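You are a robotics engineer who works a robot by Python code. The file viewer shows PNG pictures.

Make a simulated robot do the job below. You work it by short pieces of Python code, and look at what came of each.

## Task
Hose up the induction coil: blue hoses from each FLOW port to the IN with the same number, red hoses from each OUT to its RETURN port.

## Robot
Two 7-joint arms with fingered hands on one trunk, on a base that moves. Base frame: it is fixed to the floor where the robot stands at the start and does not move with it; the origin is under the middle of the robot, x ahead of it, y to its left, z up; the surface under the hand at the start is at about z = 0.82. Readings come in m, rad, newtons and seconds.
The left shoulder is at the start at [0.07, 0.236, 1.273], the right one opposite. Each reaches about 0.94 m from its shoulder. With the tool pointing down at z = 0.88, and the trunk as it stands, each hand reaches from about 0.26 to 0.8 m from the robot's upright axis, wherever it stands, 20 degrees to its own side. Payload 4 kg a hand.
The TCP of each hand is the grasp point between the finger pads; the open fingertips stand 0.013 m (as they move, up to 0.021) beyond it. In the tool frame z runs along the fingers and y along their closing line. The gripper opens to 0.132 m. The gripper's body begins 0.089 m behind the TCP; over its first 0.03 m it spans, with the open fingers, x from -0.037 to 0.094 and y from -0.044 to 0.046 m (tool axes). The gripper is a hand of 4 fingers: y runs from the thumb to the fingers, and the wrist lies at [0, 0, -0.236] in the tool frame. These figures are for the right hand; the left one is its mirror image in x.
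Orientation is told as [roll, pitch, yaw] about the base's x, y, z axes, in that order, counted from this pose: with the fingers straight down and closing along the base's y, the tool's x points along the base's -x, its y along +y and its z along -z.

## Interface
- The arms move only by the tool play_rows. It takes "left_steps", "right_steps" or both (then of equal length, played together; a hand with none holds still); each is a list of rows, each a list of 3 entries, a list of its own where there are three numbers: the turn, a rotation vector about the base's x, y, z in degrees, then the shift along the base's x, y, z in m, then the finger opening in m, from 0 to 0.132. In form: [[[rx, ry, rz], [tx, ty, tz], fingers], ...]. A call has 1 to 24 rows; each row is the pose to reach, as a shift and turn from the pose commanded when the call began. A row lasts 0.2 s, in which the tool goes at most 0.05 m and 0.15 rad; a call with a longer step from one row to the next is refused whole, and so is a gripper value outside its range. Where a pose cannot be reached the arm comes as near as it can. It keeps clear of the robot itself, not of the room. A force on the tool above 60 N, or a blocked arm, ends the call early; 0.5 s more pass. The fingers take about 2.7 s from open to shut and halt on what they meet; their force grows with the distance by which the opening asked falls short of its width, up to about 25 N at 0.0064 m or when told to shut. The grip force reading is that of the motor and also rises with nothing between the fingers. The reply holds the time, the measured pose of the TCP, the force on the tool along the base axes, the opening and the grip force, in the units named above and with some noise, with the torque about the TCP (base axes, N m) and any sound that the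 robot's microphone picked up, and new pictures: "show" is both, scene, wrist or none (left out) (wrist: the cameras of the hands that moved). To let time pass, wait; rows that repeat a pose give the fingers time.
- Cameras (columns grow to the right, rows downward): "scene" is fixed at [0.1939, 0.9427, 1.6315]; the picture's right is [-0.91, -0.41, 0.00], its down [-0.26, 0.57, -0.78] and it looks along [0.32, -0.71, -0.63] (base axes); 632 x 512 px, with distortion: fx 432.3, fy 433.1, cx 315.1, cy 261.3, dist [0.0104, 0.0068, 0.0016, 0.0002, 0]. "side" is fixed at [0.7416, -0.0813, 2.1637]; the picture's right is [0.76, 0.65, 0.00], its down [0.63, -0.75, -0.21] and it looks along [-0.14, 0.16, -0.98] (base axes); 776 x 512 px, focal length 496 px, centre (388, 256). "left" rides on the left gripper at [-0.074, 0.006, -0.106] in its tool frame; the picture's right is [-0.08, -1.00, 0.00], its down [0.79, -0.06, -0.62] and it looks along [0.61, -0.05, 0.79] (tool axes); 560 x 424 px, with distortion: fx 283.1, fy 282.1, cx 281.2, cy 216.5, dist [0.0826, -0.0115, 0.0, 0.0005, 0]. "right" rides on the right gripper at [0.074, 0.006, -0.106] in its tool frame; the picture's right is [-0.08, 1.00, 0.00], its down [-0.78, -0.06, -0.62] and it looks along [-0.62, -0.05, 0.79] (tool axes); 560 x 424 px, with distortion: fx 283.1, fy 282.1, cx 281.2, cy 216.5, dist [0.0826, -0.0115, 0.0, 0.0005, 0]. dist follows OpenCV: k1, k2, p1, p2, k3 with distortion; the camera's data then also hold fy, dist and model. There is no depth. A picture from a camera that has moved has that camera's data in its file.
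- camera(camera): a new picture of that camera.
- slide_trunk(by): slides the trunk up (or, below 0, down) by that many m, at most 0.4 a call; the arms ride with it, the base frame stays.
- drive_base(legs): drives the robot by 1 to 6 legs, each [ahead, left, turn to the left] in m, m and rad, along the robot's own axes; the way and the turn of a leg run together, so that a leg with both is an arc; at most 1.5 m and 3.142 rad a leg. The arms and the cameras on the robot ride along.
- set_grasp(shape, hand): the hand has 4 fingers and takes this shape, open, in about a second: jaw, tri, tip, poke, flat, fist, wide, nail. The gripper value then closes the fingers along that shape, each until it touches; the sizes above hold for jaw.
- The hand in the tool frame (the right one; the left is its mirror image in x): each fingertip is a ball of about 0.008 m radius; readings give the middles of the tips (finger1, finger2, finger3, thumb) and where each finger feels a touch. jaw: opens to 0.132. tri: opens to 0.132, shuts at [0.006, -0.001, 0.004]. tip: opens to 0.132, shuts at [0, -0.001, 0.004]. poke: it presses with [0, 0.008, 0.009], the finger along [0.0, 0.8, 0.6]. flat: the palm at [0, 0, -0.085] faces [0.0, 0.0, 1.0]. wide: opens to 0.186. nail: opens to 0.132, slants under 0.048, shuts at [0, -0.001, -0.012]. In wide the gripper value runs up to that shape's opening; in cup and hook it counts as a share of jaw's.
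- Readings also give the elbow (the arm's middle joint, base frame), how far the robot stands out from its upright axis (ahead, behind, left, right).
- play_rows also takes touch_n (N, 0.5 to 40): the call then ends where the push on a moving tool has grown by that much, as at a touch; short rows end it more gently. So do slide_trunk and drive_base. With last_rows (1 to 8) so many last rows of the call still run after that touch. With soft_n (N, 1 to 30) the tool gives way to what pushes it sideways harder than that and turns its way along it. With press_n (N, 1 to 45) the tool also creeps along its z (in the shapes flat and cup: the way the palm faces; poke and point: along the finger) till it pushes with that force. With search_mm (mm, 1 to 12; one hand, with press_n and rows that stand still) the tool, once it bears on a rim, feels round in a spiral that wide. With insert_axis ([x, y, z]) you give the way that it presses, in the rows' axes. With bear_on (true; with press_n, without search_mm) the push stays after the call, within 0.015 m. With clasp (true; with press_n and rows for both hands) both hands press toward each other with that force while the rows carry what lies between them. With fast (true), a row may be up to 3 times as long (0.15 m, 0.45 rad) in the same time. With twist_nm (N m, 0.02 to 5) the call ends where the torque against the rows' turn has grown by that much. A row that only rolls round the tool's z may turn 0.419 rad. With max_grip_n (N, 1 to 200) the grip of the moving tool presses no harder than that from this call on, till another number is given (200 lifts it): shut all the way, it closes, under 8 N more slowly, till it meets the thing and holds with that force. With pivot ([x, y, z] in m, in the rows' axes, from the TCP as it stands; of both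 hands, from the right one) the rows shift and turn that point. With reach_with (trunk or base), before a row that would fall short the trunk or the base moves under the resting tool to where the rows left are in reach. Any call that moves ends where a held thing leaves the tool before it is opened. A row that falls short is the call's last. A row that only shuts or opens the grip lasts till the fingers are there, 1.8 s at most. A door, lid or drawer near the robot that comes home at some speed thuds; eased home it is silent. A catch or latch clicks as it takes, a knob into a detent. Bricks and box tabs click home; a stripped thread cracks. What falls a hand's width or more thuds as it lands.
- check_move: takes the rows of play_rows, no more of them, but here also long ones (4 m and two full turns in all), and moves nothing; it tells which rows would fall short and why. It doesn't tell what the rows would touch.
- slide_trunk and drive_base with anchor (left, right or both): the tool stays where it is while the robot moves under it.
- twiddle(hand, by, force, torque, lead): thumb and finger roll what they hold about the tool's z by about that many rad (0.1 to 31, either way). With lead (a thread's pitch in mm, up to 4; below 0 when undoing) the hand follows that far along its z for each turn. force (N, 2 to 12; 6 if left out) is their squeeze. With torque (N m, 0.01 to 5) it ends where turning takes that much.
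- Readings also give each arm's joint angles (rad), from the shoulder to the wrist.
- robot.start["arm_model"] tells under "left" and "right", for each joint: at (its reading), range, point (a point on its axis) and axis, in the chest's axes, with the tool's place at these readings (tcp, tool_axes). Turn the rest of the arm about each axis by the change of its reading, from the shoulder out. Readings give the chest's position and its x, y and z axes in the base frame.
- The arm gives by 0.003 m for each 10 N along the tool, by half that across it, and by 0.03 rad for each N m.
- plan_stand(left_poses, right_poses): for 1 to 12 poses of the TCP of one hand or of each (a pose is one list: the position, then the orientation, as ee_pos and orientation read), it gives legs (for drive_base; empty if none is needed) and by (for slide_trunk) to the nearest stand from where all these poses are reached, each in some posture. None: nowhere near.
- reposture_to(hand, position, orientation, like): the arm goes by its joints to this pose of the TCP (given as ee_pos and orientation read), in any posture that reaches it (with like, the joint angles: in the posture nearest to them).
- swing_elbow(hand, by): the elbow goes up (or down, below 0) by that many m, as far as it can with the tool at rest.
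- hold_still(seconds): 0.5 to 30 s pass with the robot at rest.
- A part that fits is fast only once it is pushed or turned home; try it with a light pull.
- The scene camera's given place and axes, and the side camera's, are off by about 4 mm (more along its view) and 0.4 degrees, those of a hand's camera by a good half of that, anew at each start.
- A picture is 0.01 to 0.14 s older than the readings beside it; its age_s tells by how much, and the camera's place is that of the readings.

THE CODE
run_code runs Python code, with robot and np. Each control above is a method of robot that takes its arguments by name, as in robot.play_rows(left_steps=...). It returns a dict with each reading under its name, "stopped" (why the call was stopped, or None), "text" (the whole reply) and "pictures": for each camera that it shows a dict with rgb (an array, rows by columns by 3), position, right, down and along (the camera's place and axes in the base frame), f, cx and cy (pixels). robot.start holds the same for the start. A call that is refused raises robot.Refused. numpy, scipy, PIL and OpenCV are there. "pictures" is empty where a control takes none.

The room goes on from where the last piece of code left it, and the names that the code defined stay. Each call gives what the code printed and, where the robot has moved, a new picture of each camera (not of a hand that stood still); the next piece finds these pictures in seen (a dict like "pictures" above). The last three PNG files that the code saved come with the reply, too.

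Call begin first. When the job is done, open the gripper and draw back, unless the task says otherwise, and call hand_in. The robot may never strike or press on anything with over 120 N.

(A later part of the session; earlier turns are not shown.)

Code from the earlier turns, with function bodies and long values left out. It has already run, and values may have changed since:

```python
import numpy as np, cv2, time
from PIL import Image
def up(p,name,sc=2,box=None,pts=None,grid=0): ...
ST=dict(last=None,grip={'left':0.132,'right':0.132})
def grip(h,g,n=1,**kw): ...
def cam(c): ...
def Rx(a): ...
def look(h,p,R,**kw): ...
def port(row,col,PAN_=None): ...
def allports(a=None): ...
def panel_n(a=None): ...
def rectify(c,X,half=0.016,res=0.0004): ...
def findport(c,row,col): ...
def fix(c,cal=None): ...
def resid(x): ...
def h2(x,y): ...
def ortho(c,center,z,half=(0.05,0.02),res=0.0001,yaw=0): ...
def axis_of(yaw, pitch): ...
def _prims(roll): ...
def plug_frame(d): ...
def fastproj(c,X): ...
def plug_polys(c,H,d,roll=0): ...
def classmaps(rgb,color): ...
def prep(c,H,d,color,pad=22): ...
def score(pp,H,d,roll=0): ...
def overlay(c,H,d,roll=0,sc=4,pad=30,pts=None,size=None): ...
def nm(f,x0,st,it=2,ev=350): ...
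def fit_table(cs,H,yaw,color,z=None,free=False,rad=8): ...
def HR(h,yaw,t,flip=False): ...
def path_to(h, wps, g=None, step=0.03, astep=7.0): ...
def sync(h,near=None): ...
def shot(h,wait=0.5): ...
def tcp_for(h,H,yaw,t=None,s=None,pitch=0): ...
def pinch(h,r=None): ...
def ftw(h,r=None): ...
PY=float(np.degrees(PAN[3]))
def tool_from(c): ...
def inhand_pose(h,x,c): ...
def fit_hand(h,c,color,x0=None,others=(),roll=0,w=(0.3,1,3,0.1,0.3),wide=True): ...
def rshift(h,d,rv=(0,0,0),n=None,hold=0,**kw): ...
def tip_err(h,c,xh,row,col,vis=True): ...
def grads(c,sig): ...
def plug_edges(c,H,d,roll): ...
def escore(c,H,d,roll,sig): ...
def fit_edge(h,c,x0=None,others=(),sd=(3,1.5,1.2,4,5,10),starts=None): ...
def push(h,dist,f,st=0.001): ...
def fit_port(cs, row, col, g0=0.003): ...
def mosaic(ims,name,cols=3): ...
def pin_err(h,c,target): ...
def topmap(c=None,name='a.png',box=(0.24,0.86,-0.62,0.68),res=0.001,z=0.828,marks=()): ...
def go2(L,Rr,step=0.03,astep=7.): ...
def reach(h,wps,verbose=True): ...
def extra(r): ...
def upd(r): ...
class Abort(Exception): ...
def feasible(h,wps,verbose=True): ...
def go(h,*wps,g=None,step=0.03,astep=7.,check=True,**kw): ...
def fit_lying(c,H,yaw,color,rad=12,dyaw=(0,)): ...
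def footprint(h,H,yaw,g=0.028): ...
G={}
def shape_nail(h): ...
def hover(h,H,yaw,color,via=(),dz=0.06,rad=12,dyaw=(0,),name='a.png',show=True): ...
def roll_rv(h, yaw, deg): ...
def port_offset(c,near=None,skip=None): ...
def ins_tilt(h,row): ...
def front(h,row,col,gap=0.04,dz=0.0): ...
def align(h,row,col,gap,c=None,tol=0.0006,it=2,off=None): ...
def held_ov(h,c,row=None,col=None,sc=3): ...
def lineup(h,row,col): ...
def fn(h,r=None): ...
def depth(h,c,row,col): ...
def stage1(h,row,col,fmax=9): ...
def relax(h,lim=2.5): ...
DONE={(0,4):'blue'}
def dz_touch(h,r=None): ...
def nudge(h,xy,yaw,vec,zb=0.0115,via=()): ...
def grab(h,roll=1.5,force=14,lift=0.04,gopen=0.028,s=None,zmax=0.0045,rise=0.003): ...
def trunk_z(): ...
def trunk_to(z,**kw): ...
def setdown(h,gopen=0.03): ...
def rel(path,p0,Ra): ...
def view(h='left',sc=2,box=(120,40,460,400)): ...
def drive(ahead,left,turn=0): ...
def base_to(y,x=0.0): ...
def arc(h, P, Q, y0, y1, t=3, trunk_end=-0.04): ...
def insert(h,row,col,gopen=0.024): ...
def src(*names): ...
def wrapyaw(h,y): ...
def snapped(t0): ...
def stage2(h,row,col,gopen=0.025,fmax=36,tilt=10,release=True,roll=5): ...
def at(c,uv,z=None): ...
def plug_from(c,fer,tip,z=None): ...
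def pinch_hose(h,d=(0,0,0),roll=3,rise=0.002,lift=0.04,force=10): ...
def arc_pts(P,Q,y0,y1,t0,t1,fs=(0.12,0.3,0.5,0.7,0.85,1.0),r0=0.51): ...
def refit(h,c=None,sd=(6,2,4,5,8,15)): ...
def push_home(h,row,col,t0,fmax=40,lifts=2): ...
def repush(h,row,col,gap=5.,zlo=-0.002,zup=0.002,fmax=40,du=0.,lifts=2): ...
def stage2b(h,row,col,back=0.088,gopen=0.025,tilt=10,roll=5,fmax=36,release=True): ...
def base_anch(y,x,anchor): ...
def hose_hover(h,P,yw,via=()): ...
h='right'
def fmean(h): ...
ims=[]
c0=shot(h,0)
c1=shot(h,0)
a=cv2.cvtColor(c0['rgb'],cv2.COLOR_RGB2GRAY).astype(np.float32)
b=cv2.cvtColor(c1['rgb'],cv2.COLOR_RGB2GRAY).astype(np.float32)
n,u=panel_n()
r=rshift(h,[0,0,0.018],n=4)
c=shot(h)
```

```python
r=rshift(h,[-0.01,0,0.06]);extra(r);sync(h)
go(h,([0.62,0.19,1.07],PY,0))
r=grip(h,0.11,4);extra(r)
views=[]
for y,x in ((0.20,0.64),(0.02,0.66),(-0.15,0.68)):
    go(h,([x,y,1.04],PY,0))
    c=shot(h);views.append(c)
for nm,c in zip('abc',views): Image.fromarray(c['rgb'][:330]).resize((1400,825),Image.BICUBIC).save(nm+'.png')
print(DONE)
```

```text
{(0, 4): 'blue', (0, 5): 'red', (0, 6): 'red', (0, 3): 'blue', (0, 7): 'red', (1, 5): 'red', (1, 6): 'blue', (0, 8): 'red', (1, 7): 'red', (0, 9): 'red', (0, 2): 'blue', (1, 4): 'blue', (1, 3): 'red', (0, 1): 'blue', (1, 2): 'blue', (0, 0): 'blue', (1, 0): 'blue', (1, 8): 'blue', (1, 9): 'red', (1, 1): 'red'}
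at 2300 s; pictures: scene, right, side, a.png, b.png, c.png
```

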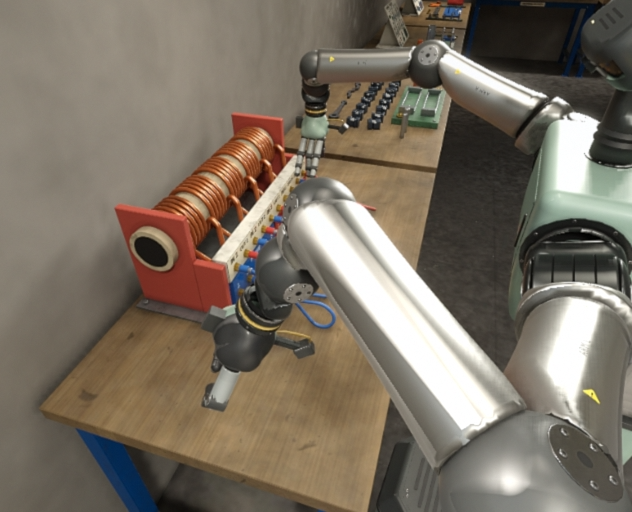

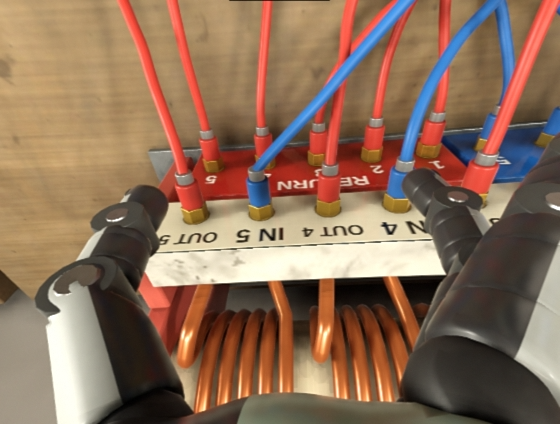

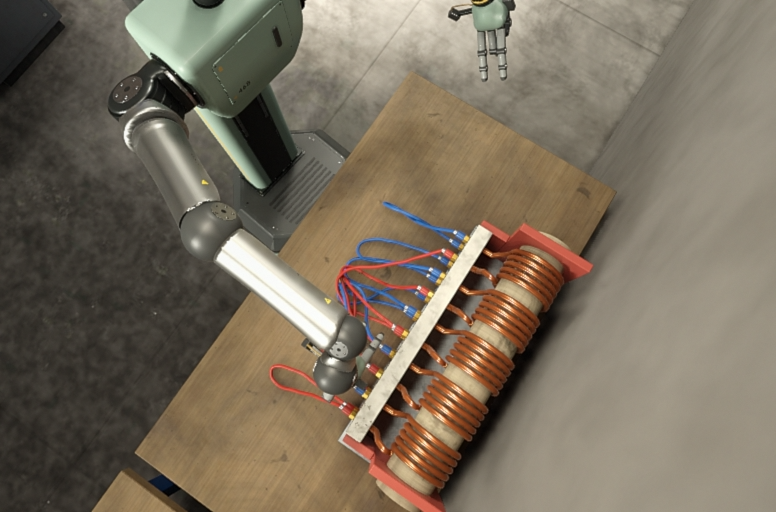

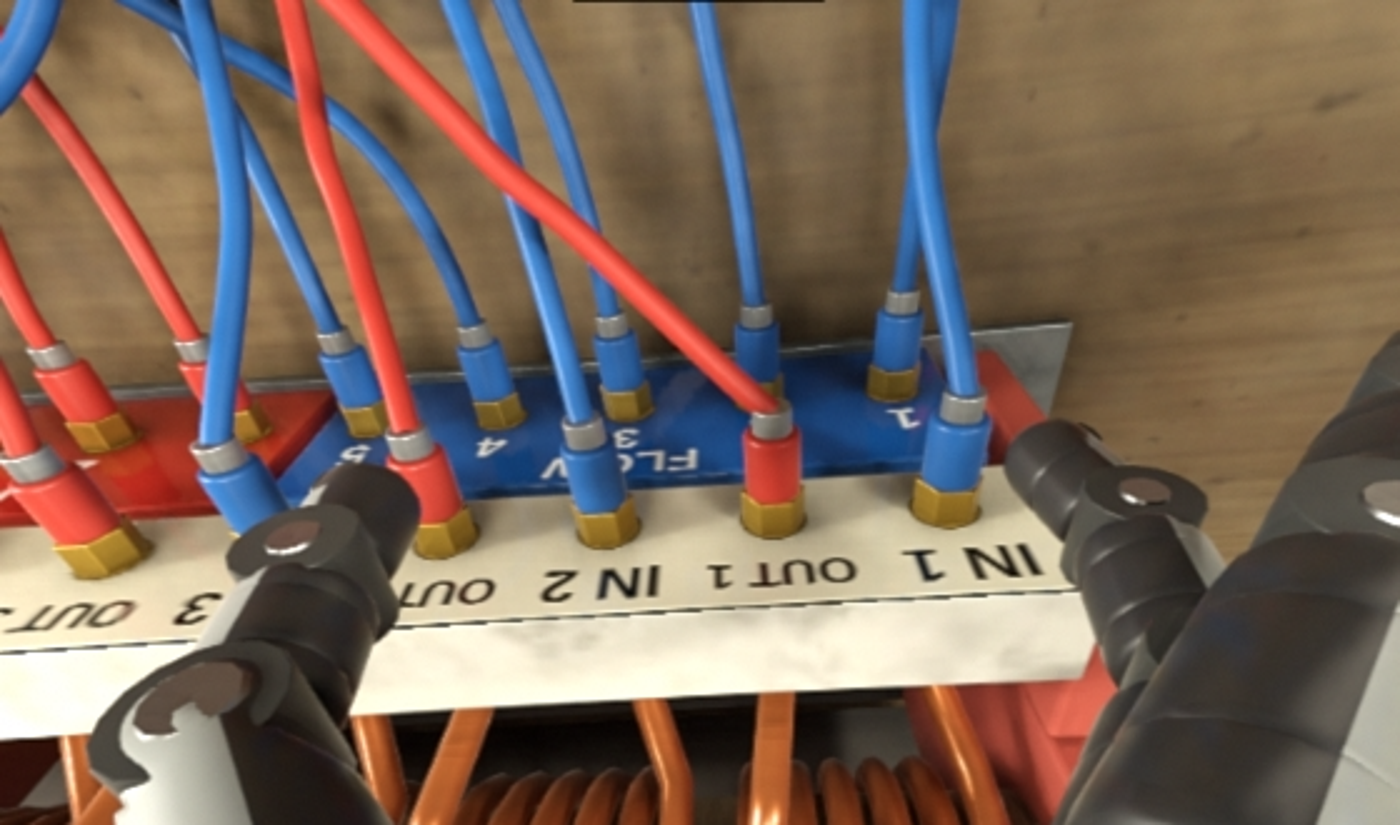

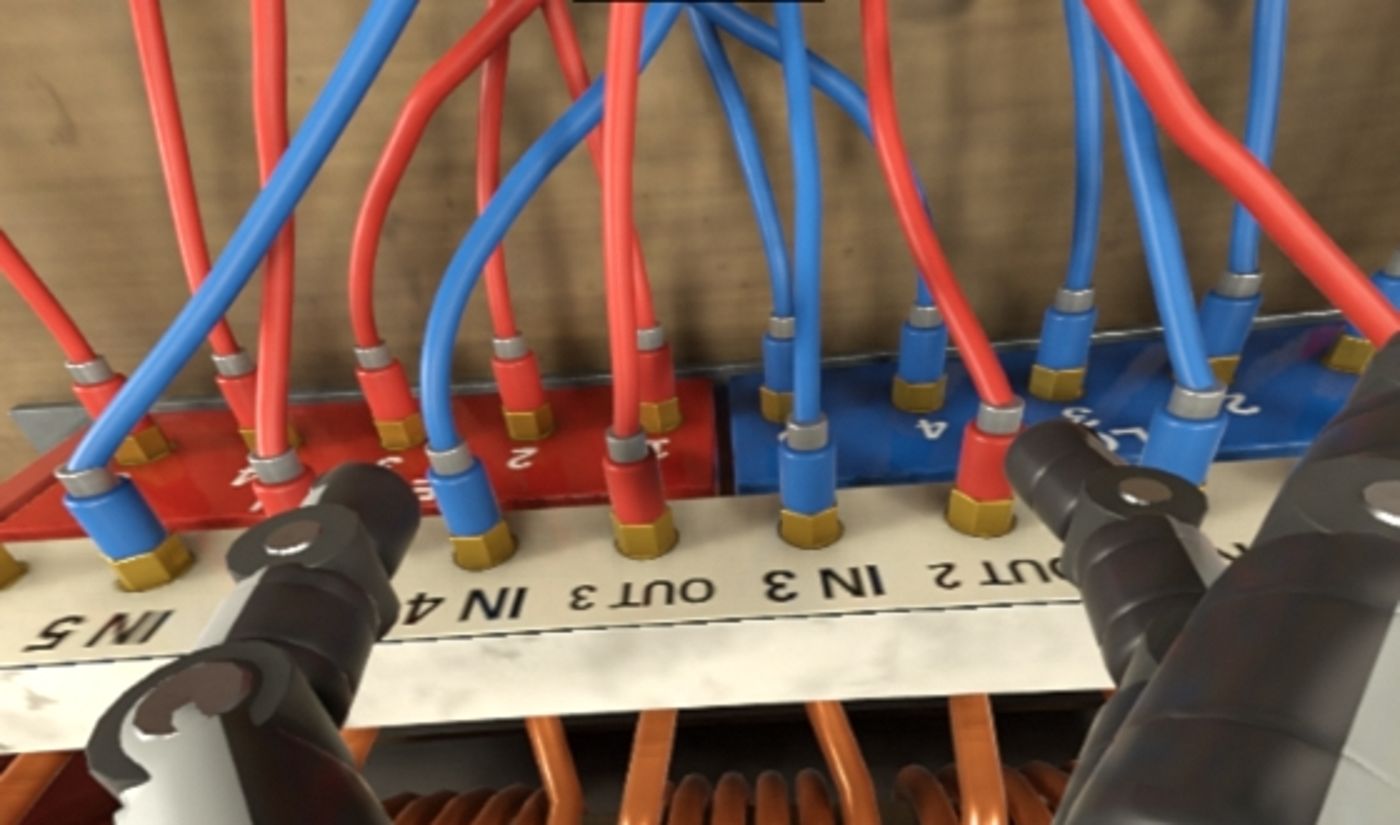

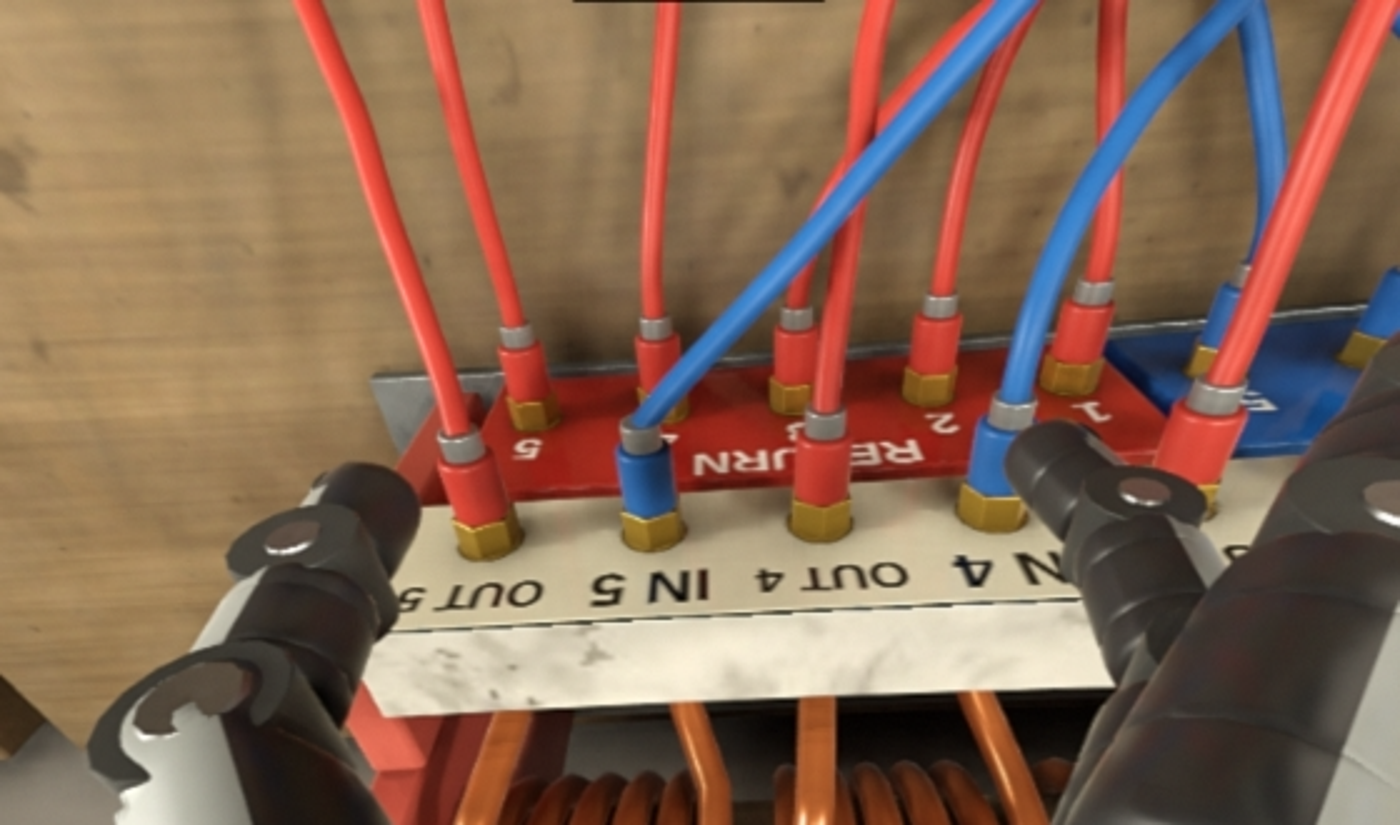

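```python
go(h,([0.60,-0.08,1.05],PY,0),([0.52,-0.02,1.03],PY,0))
c=shot(h);Image.fromarray(c['rgb']).resize((1400,1060),Image.BICUBIC).save('a.png')
go(h,([0.52,0.10,1.03],PY+10,0))
c=shot(h);Image.fromarray(c['rgb']).resize((1400,1060),Image.BICUBIC).save('b.png')
go(h,([0.54,-0.10,1.03],PY+40,5))
c=shot(h);Image.fromarray(c['rgb']).resize((1400,1060),Image.BICUBIC).save('c.png')
```

```text
at 2308 s; pictures: scene, right, side, a.png, b.png, c.png
```

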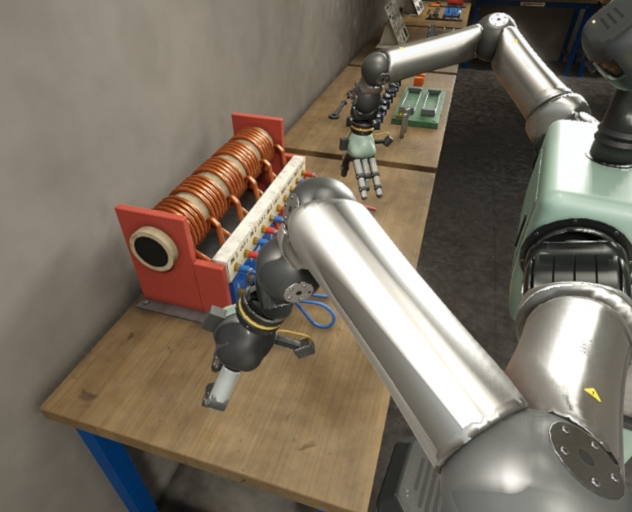

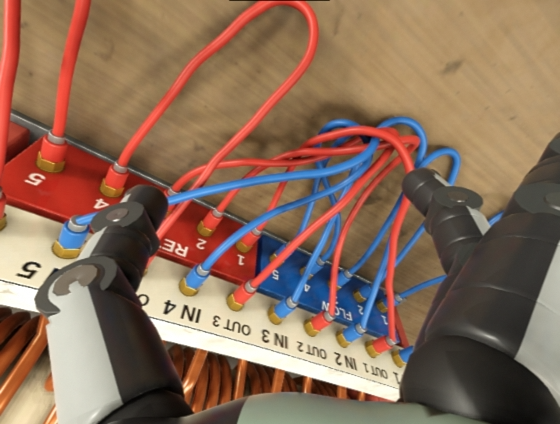

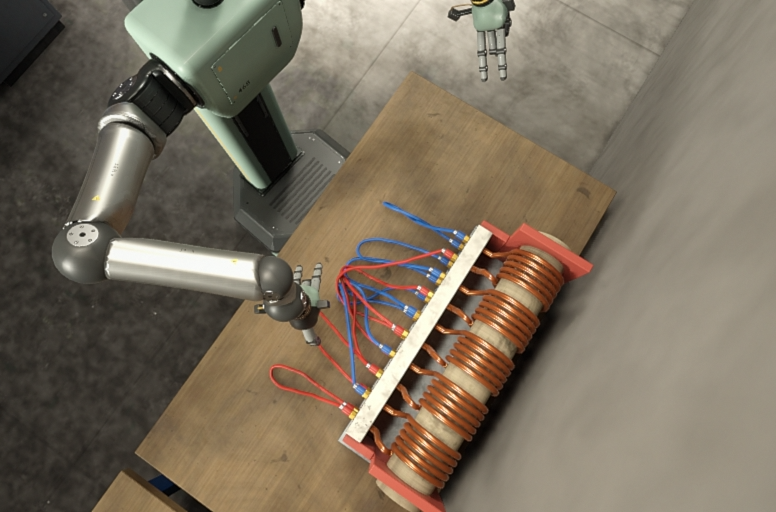

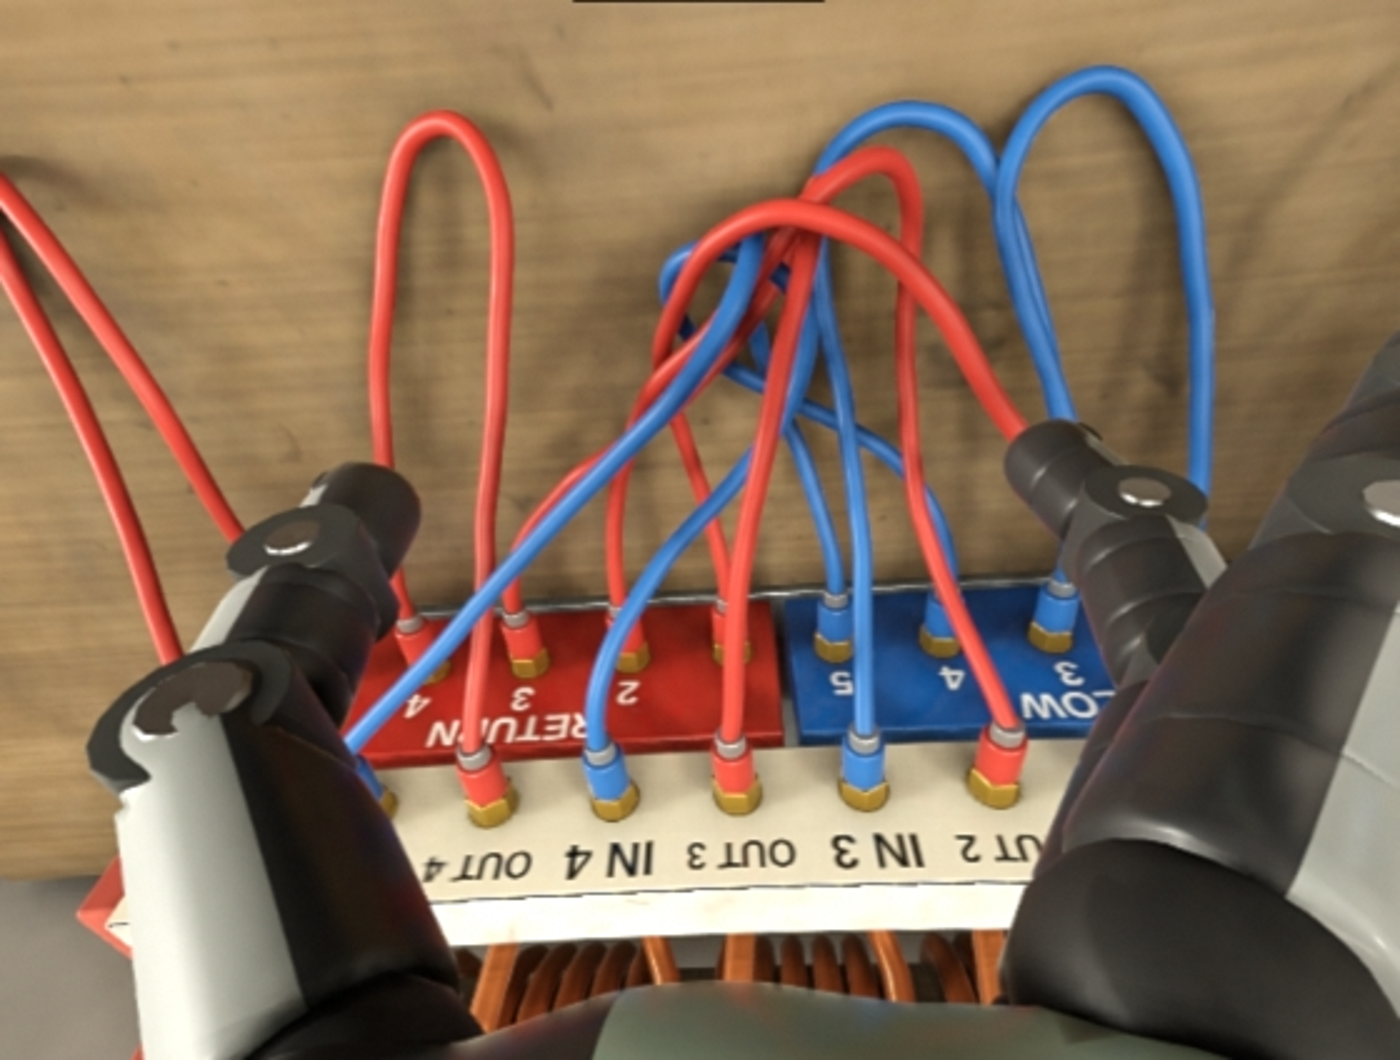

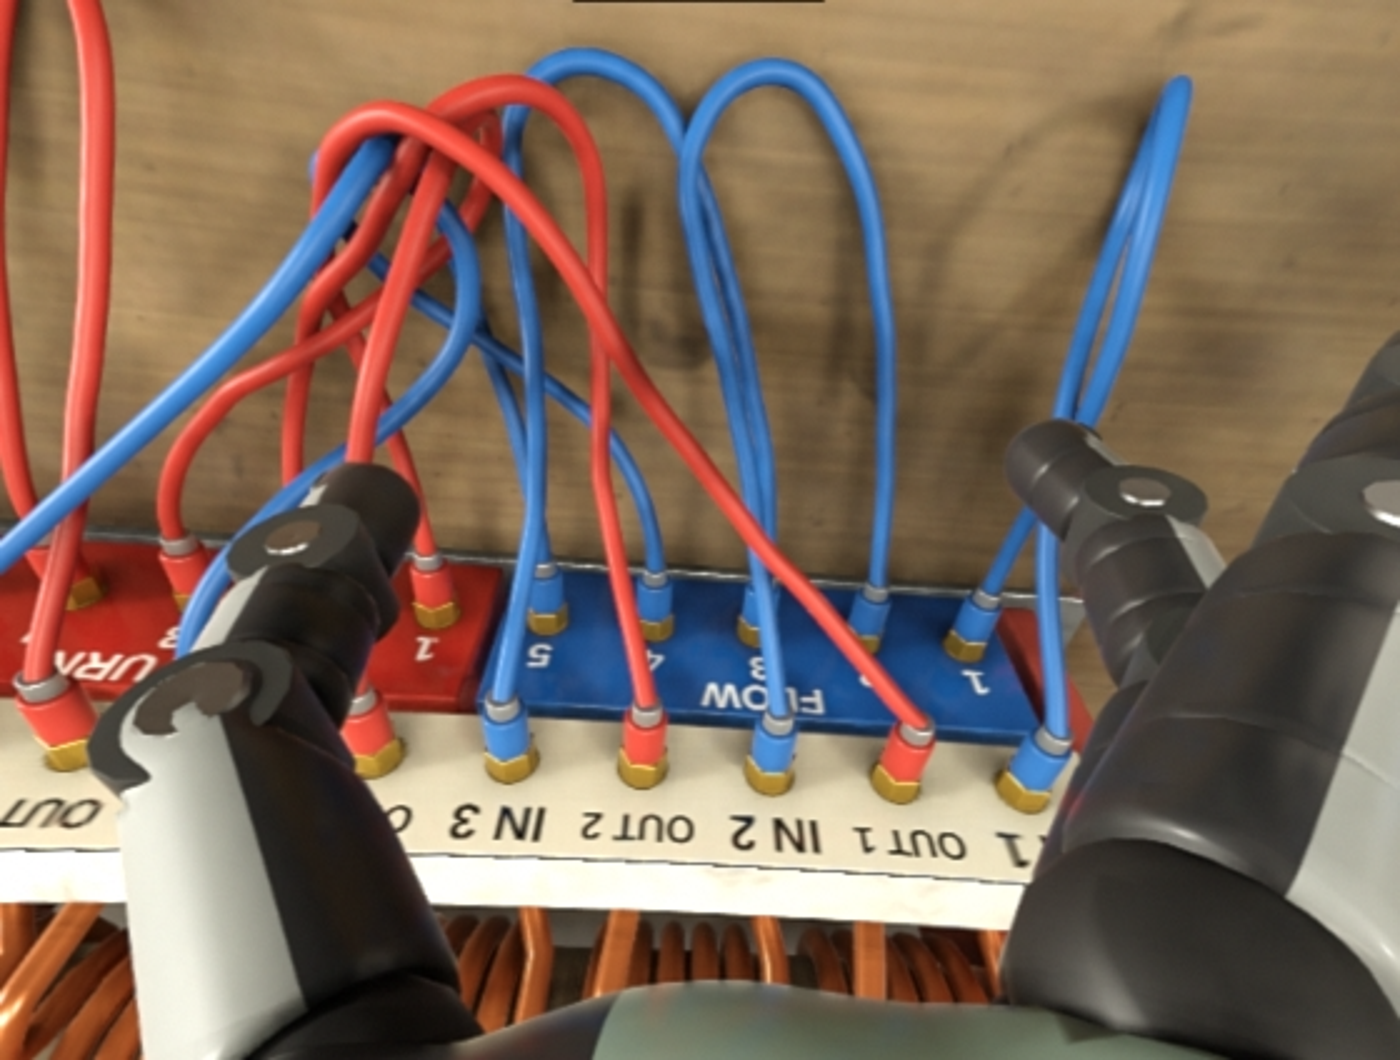

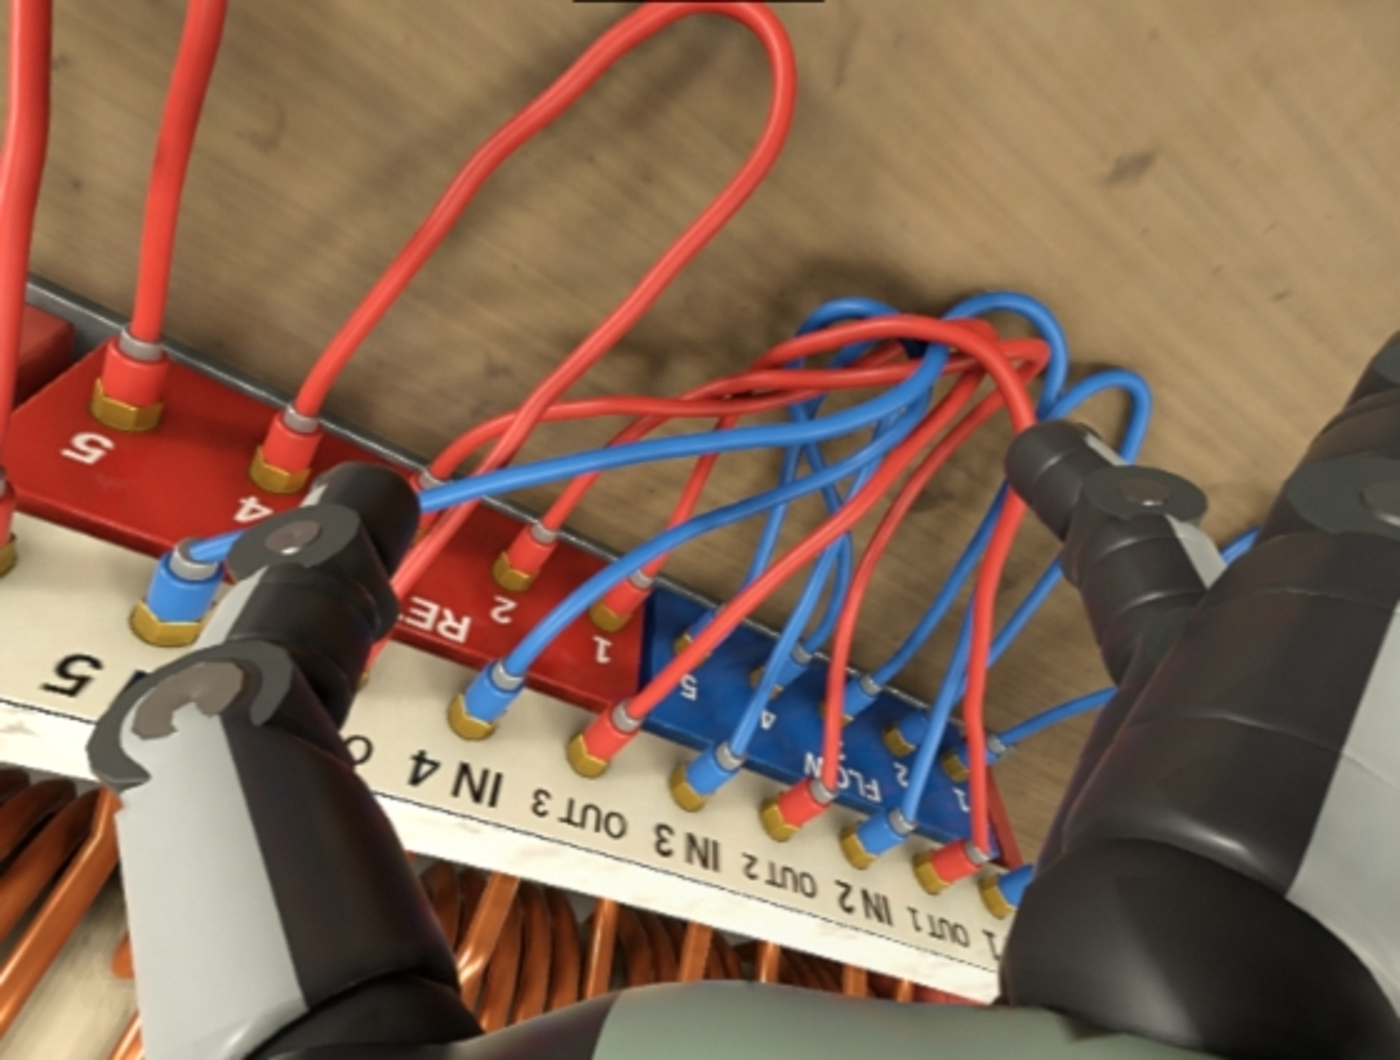

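```python
go(h,([0.50,-0.16,1.08],5,15),([0.48,-0.23,1.13],-25,32),g=0.13)
r=grip('left',0.13,4);extra(r)
base_to(0.0,-0.15)
c0=cam('side');s0=cam('scene')
r=upd(robot.hold_still(seconds=25));extra(r)
c1=cam('side');s1=cam('scene')
print(r['text'][:900])
a=cv2.cvtColor(c0['rgb'],cv2.COLOR_RGB2GRAY).astype(np.float32);b=cv2.cvtColor(c1['rgb'],cv2.COLOR_RGB2GRAY).astype(np.float32)
a*=b[190:450,260:500].mean()/a[190:450,260:500].mean()
d=np.abs(cv2.GaussianBlur(a-b,(0,0),1))[190:450,260:500];print('max change',d.max())
Image.fromarray(topmap(c1,None,(0.36,0.86,-0.40,0.46),0.0007,z=0.88)).save('a.png')
Image.fromarray(s1['rgb'][100:350,100:420]).resize((1280,1000),Image.BICUBIC).save('b.png')
st=robot.start['pictures']
mosaic([st['scene']['rgb'],s1['rgb']],'c.png',2)
```

```text
base [-0.1549, 0.0003, -0.006]
clock: 2341.6
left_ee_pos: [0.3319, 0.4407, 1.1187]
left_orientation: [-0.002, 0.518, -2.706]
left_force: [-0.2, 0.7, 0.4]
left_mean force: [-0.01, 0.03, -0.01]
left_torque: [0.02, 0.02, 0.02]
left_grip_width: 0.1304
left_grip_force: 0.0
left_shape: nail
left_fingertips: [[-0.0232, 0.1036, -0.0116], [0.0007, 0.0735, 0.0049], [0.0237, 0.1026, -0.0129], [0.0, -0.0744, 0.0043]]
left_joint angles: [2.817, 1.276, -2.492, 2.22, -1.471, -0.086, 1.244]
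left_elbow: [-0.0195, 0.5608, 1.3628]
right_ee_pos: [0.3399, -0.4533, 1.13]
right_orientation: [0.006, -0.56, -0.436]
right_force: [-0.2, 0.2, -1.1]
right_mean force: [-0.07, 0.03, 0.04]
right_torque: [-0.01, -0.01, 0.01]
right_grip_width: 0.131
right_grip_force: 0.1
right_shape: nail
right_fingertips: [[0.0225, 0.1021, -0.0124], [0.0004, 0.0732, 0.0054], [-0.0234, 0.1016, -0.0114], [-0.0008, -0.0752, 0.0039]]
right_joint angles: [2.798, 1.288, -2
max change 26.793095
at 2342 s; pictures: scene, right, left, side, a.png, b.png, c.png
```

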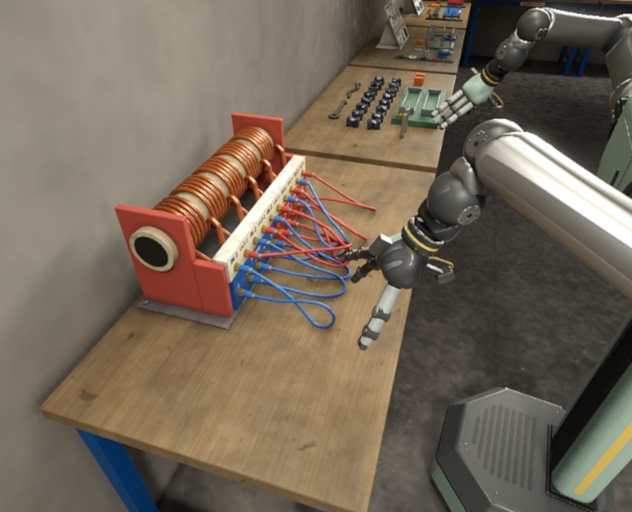

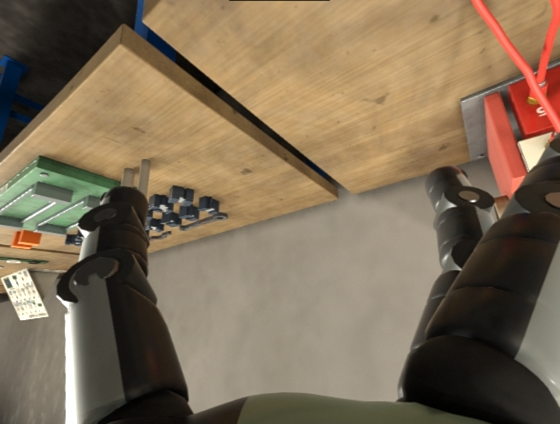

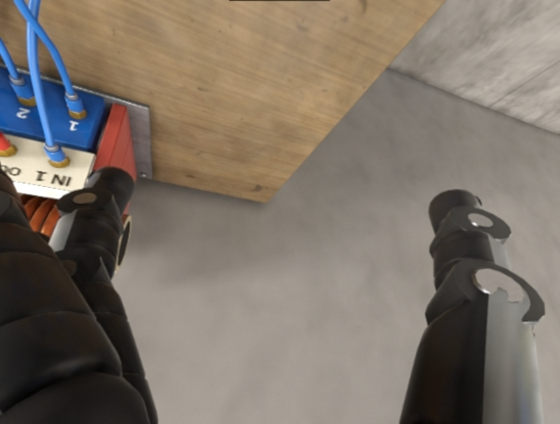

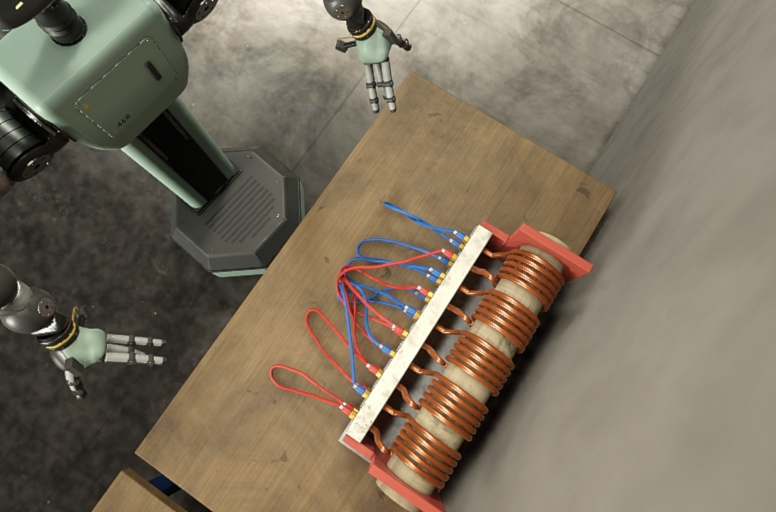

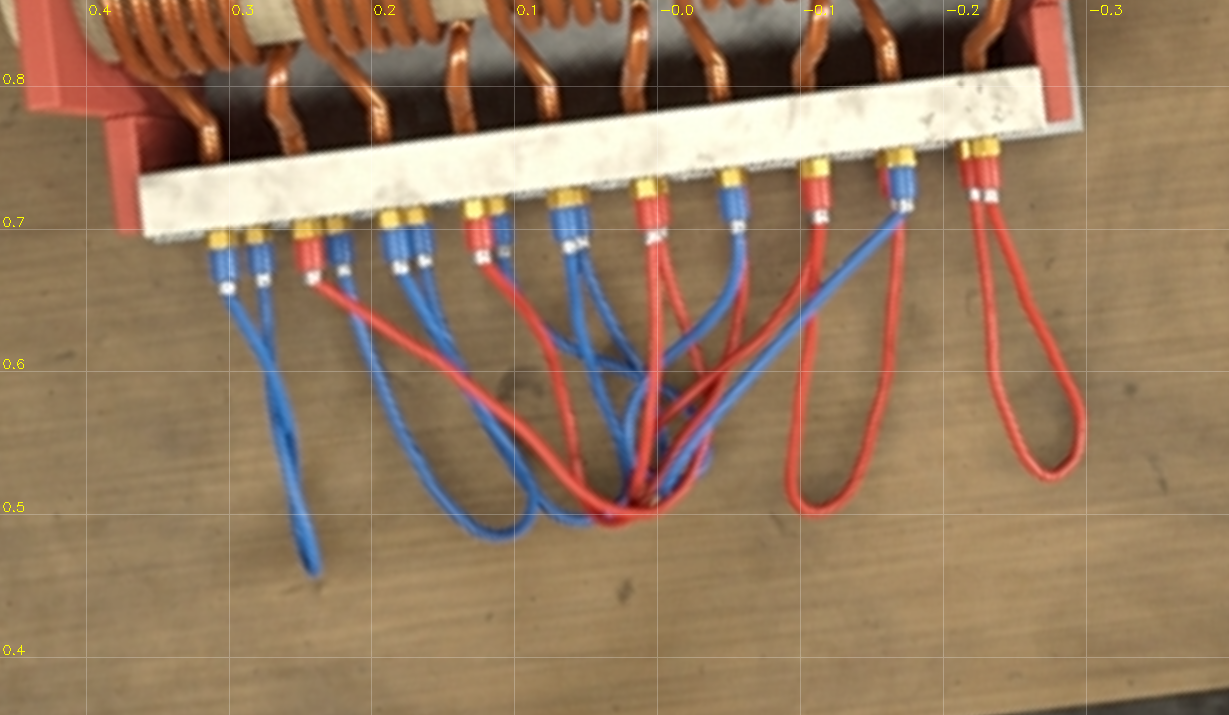

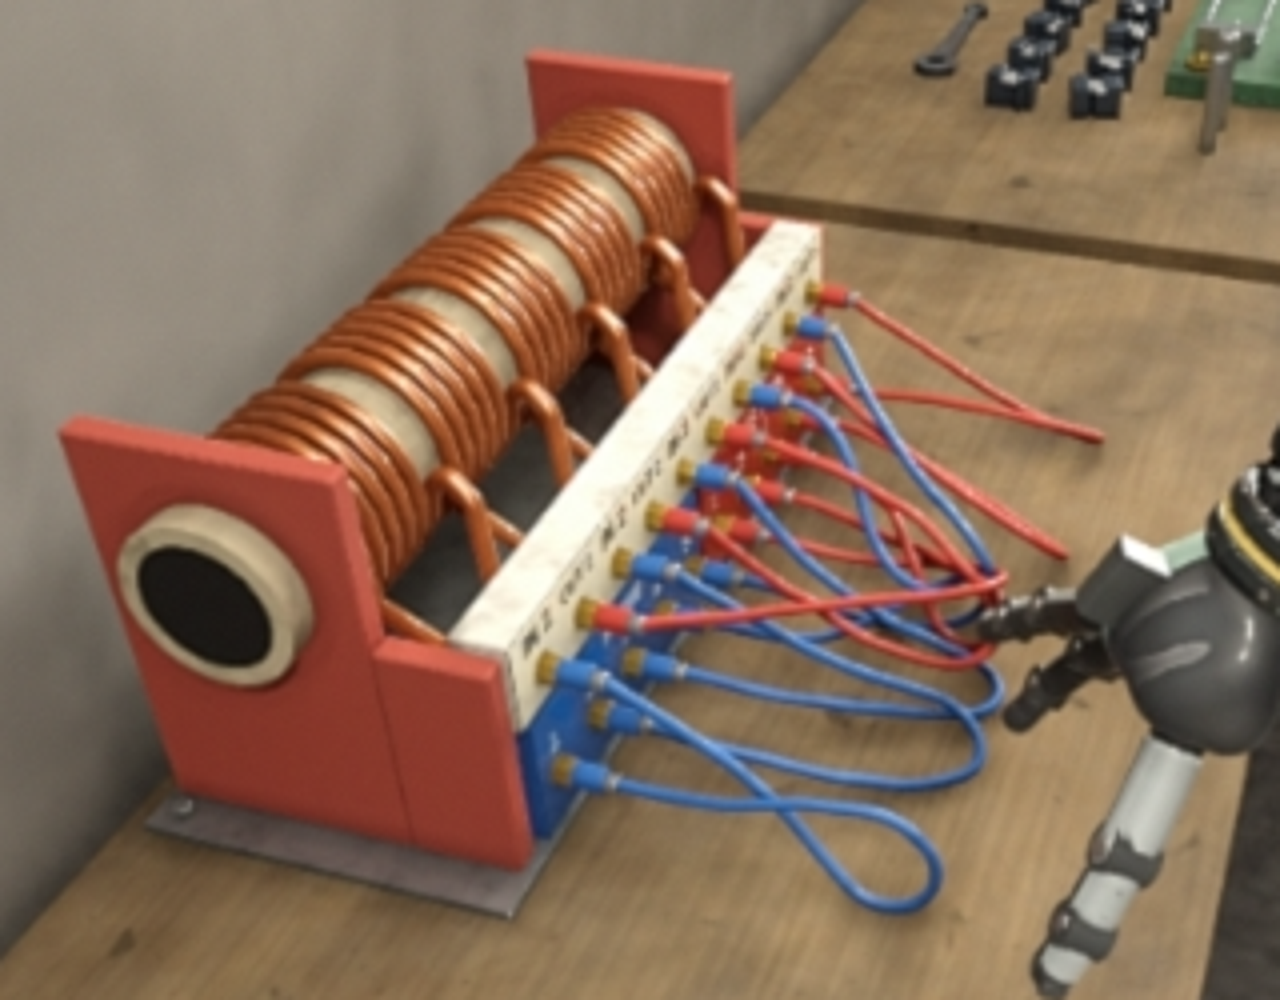

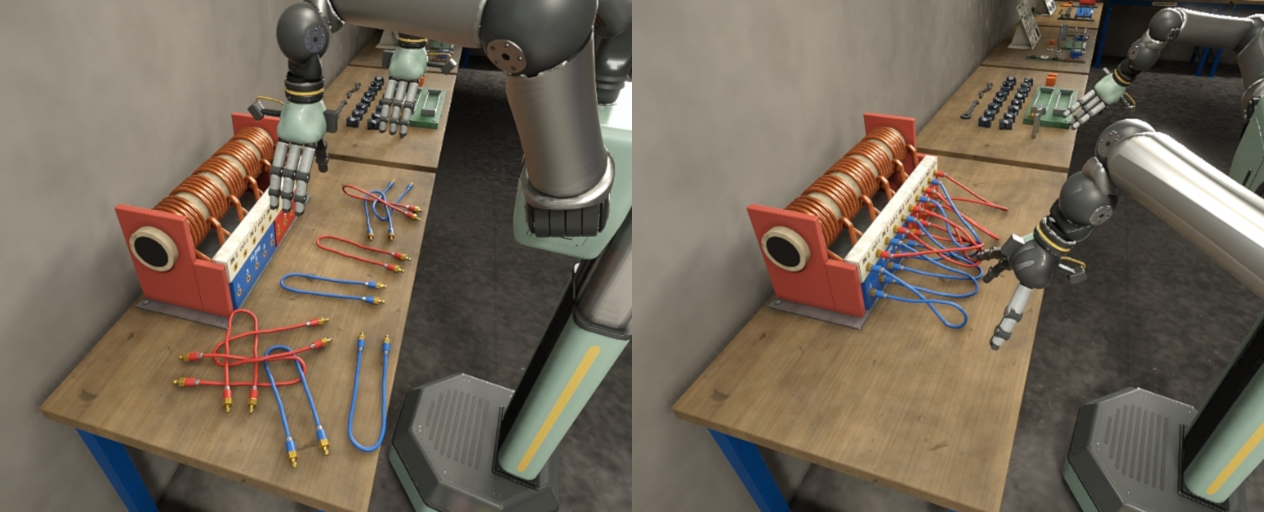

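```python
print(np.unravel_index(d.argmax(),d.shape))
r=upd(robot.hold_still(seconds=20));extra(r);c2=cam('side')
e=cv2.cvtColor(c2['rgb'],cv2.COLOR_RGB2GRAY).astype(np.float32);e*=b[190:450,260:500].mean()/e[190:450,260:500].mean()
d2=np.abs(cv2.GaussianBlur(e-b,(0,0),1))[190:450,260:500];print(d2.max())
f=lambda m:cv2.resize(np.repeat(np.clip(m*8,0,255).astype(np.uint8)[...,None],3,2),None,fx=2,fy=2)
mosaic([cv2.resize(c2['rgb'][190:450,260:500],None,fx=2,fy=2),f(d),f(d2)],'a.png',3)
```

```text
(np.int64(26), np.int64(17))
1.5996431
at 2362 s; pictures: scene, side, a.png
```

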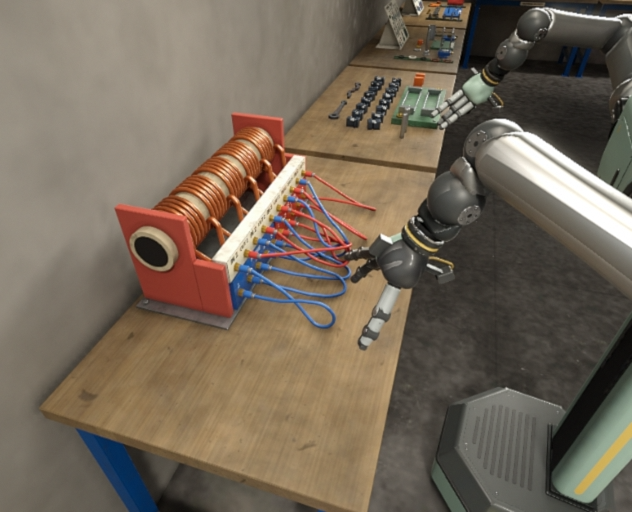

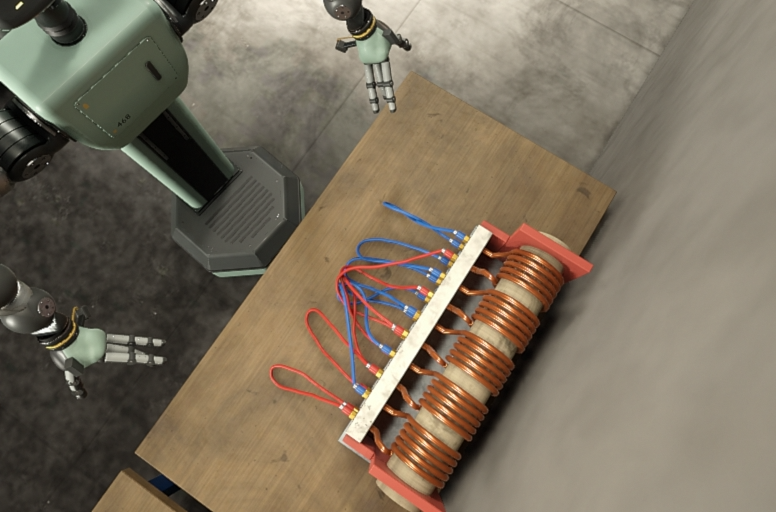

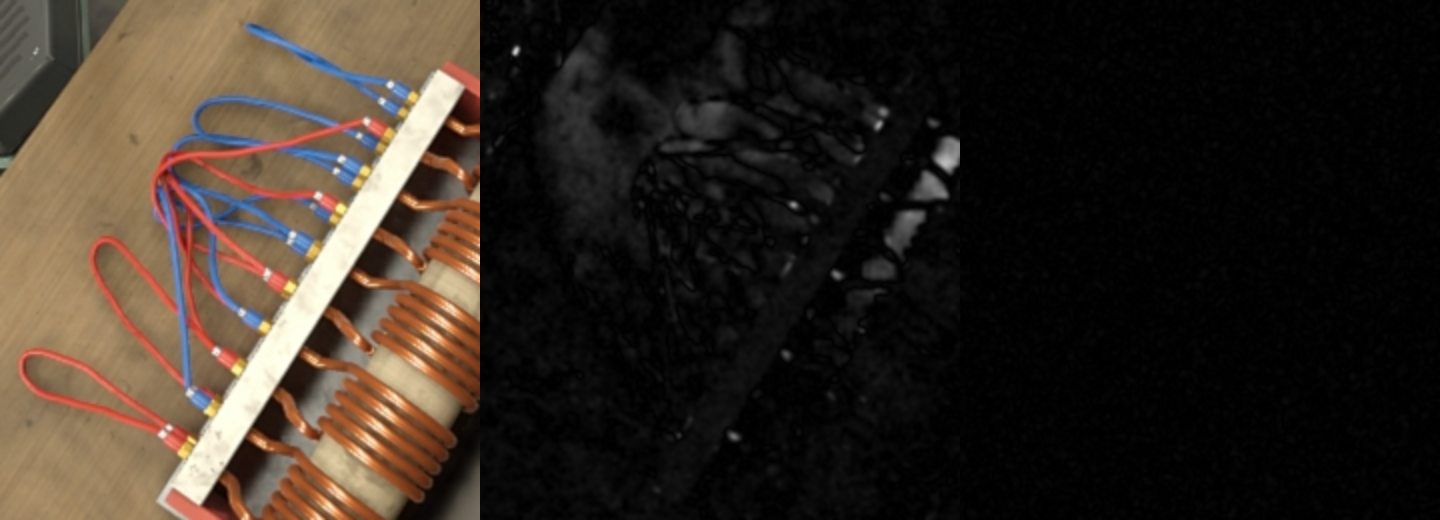

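Request:
hand_in()

```text
Handed in.
```

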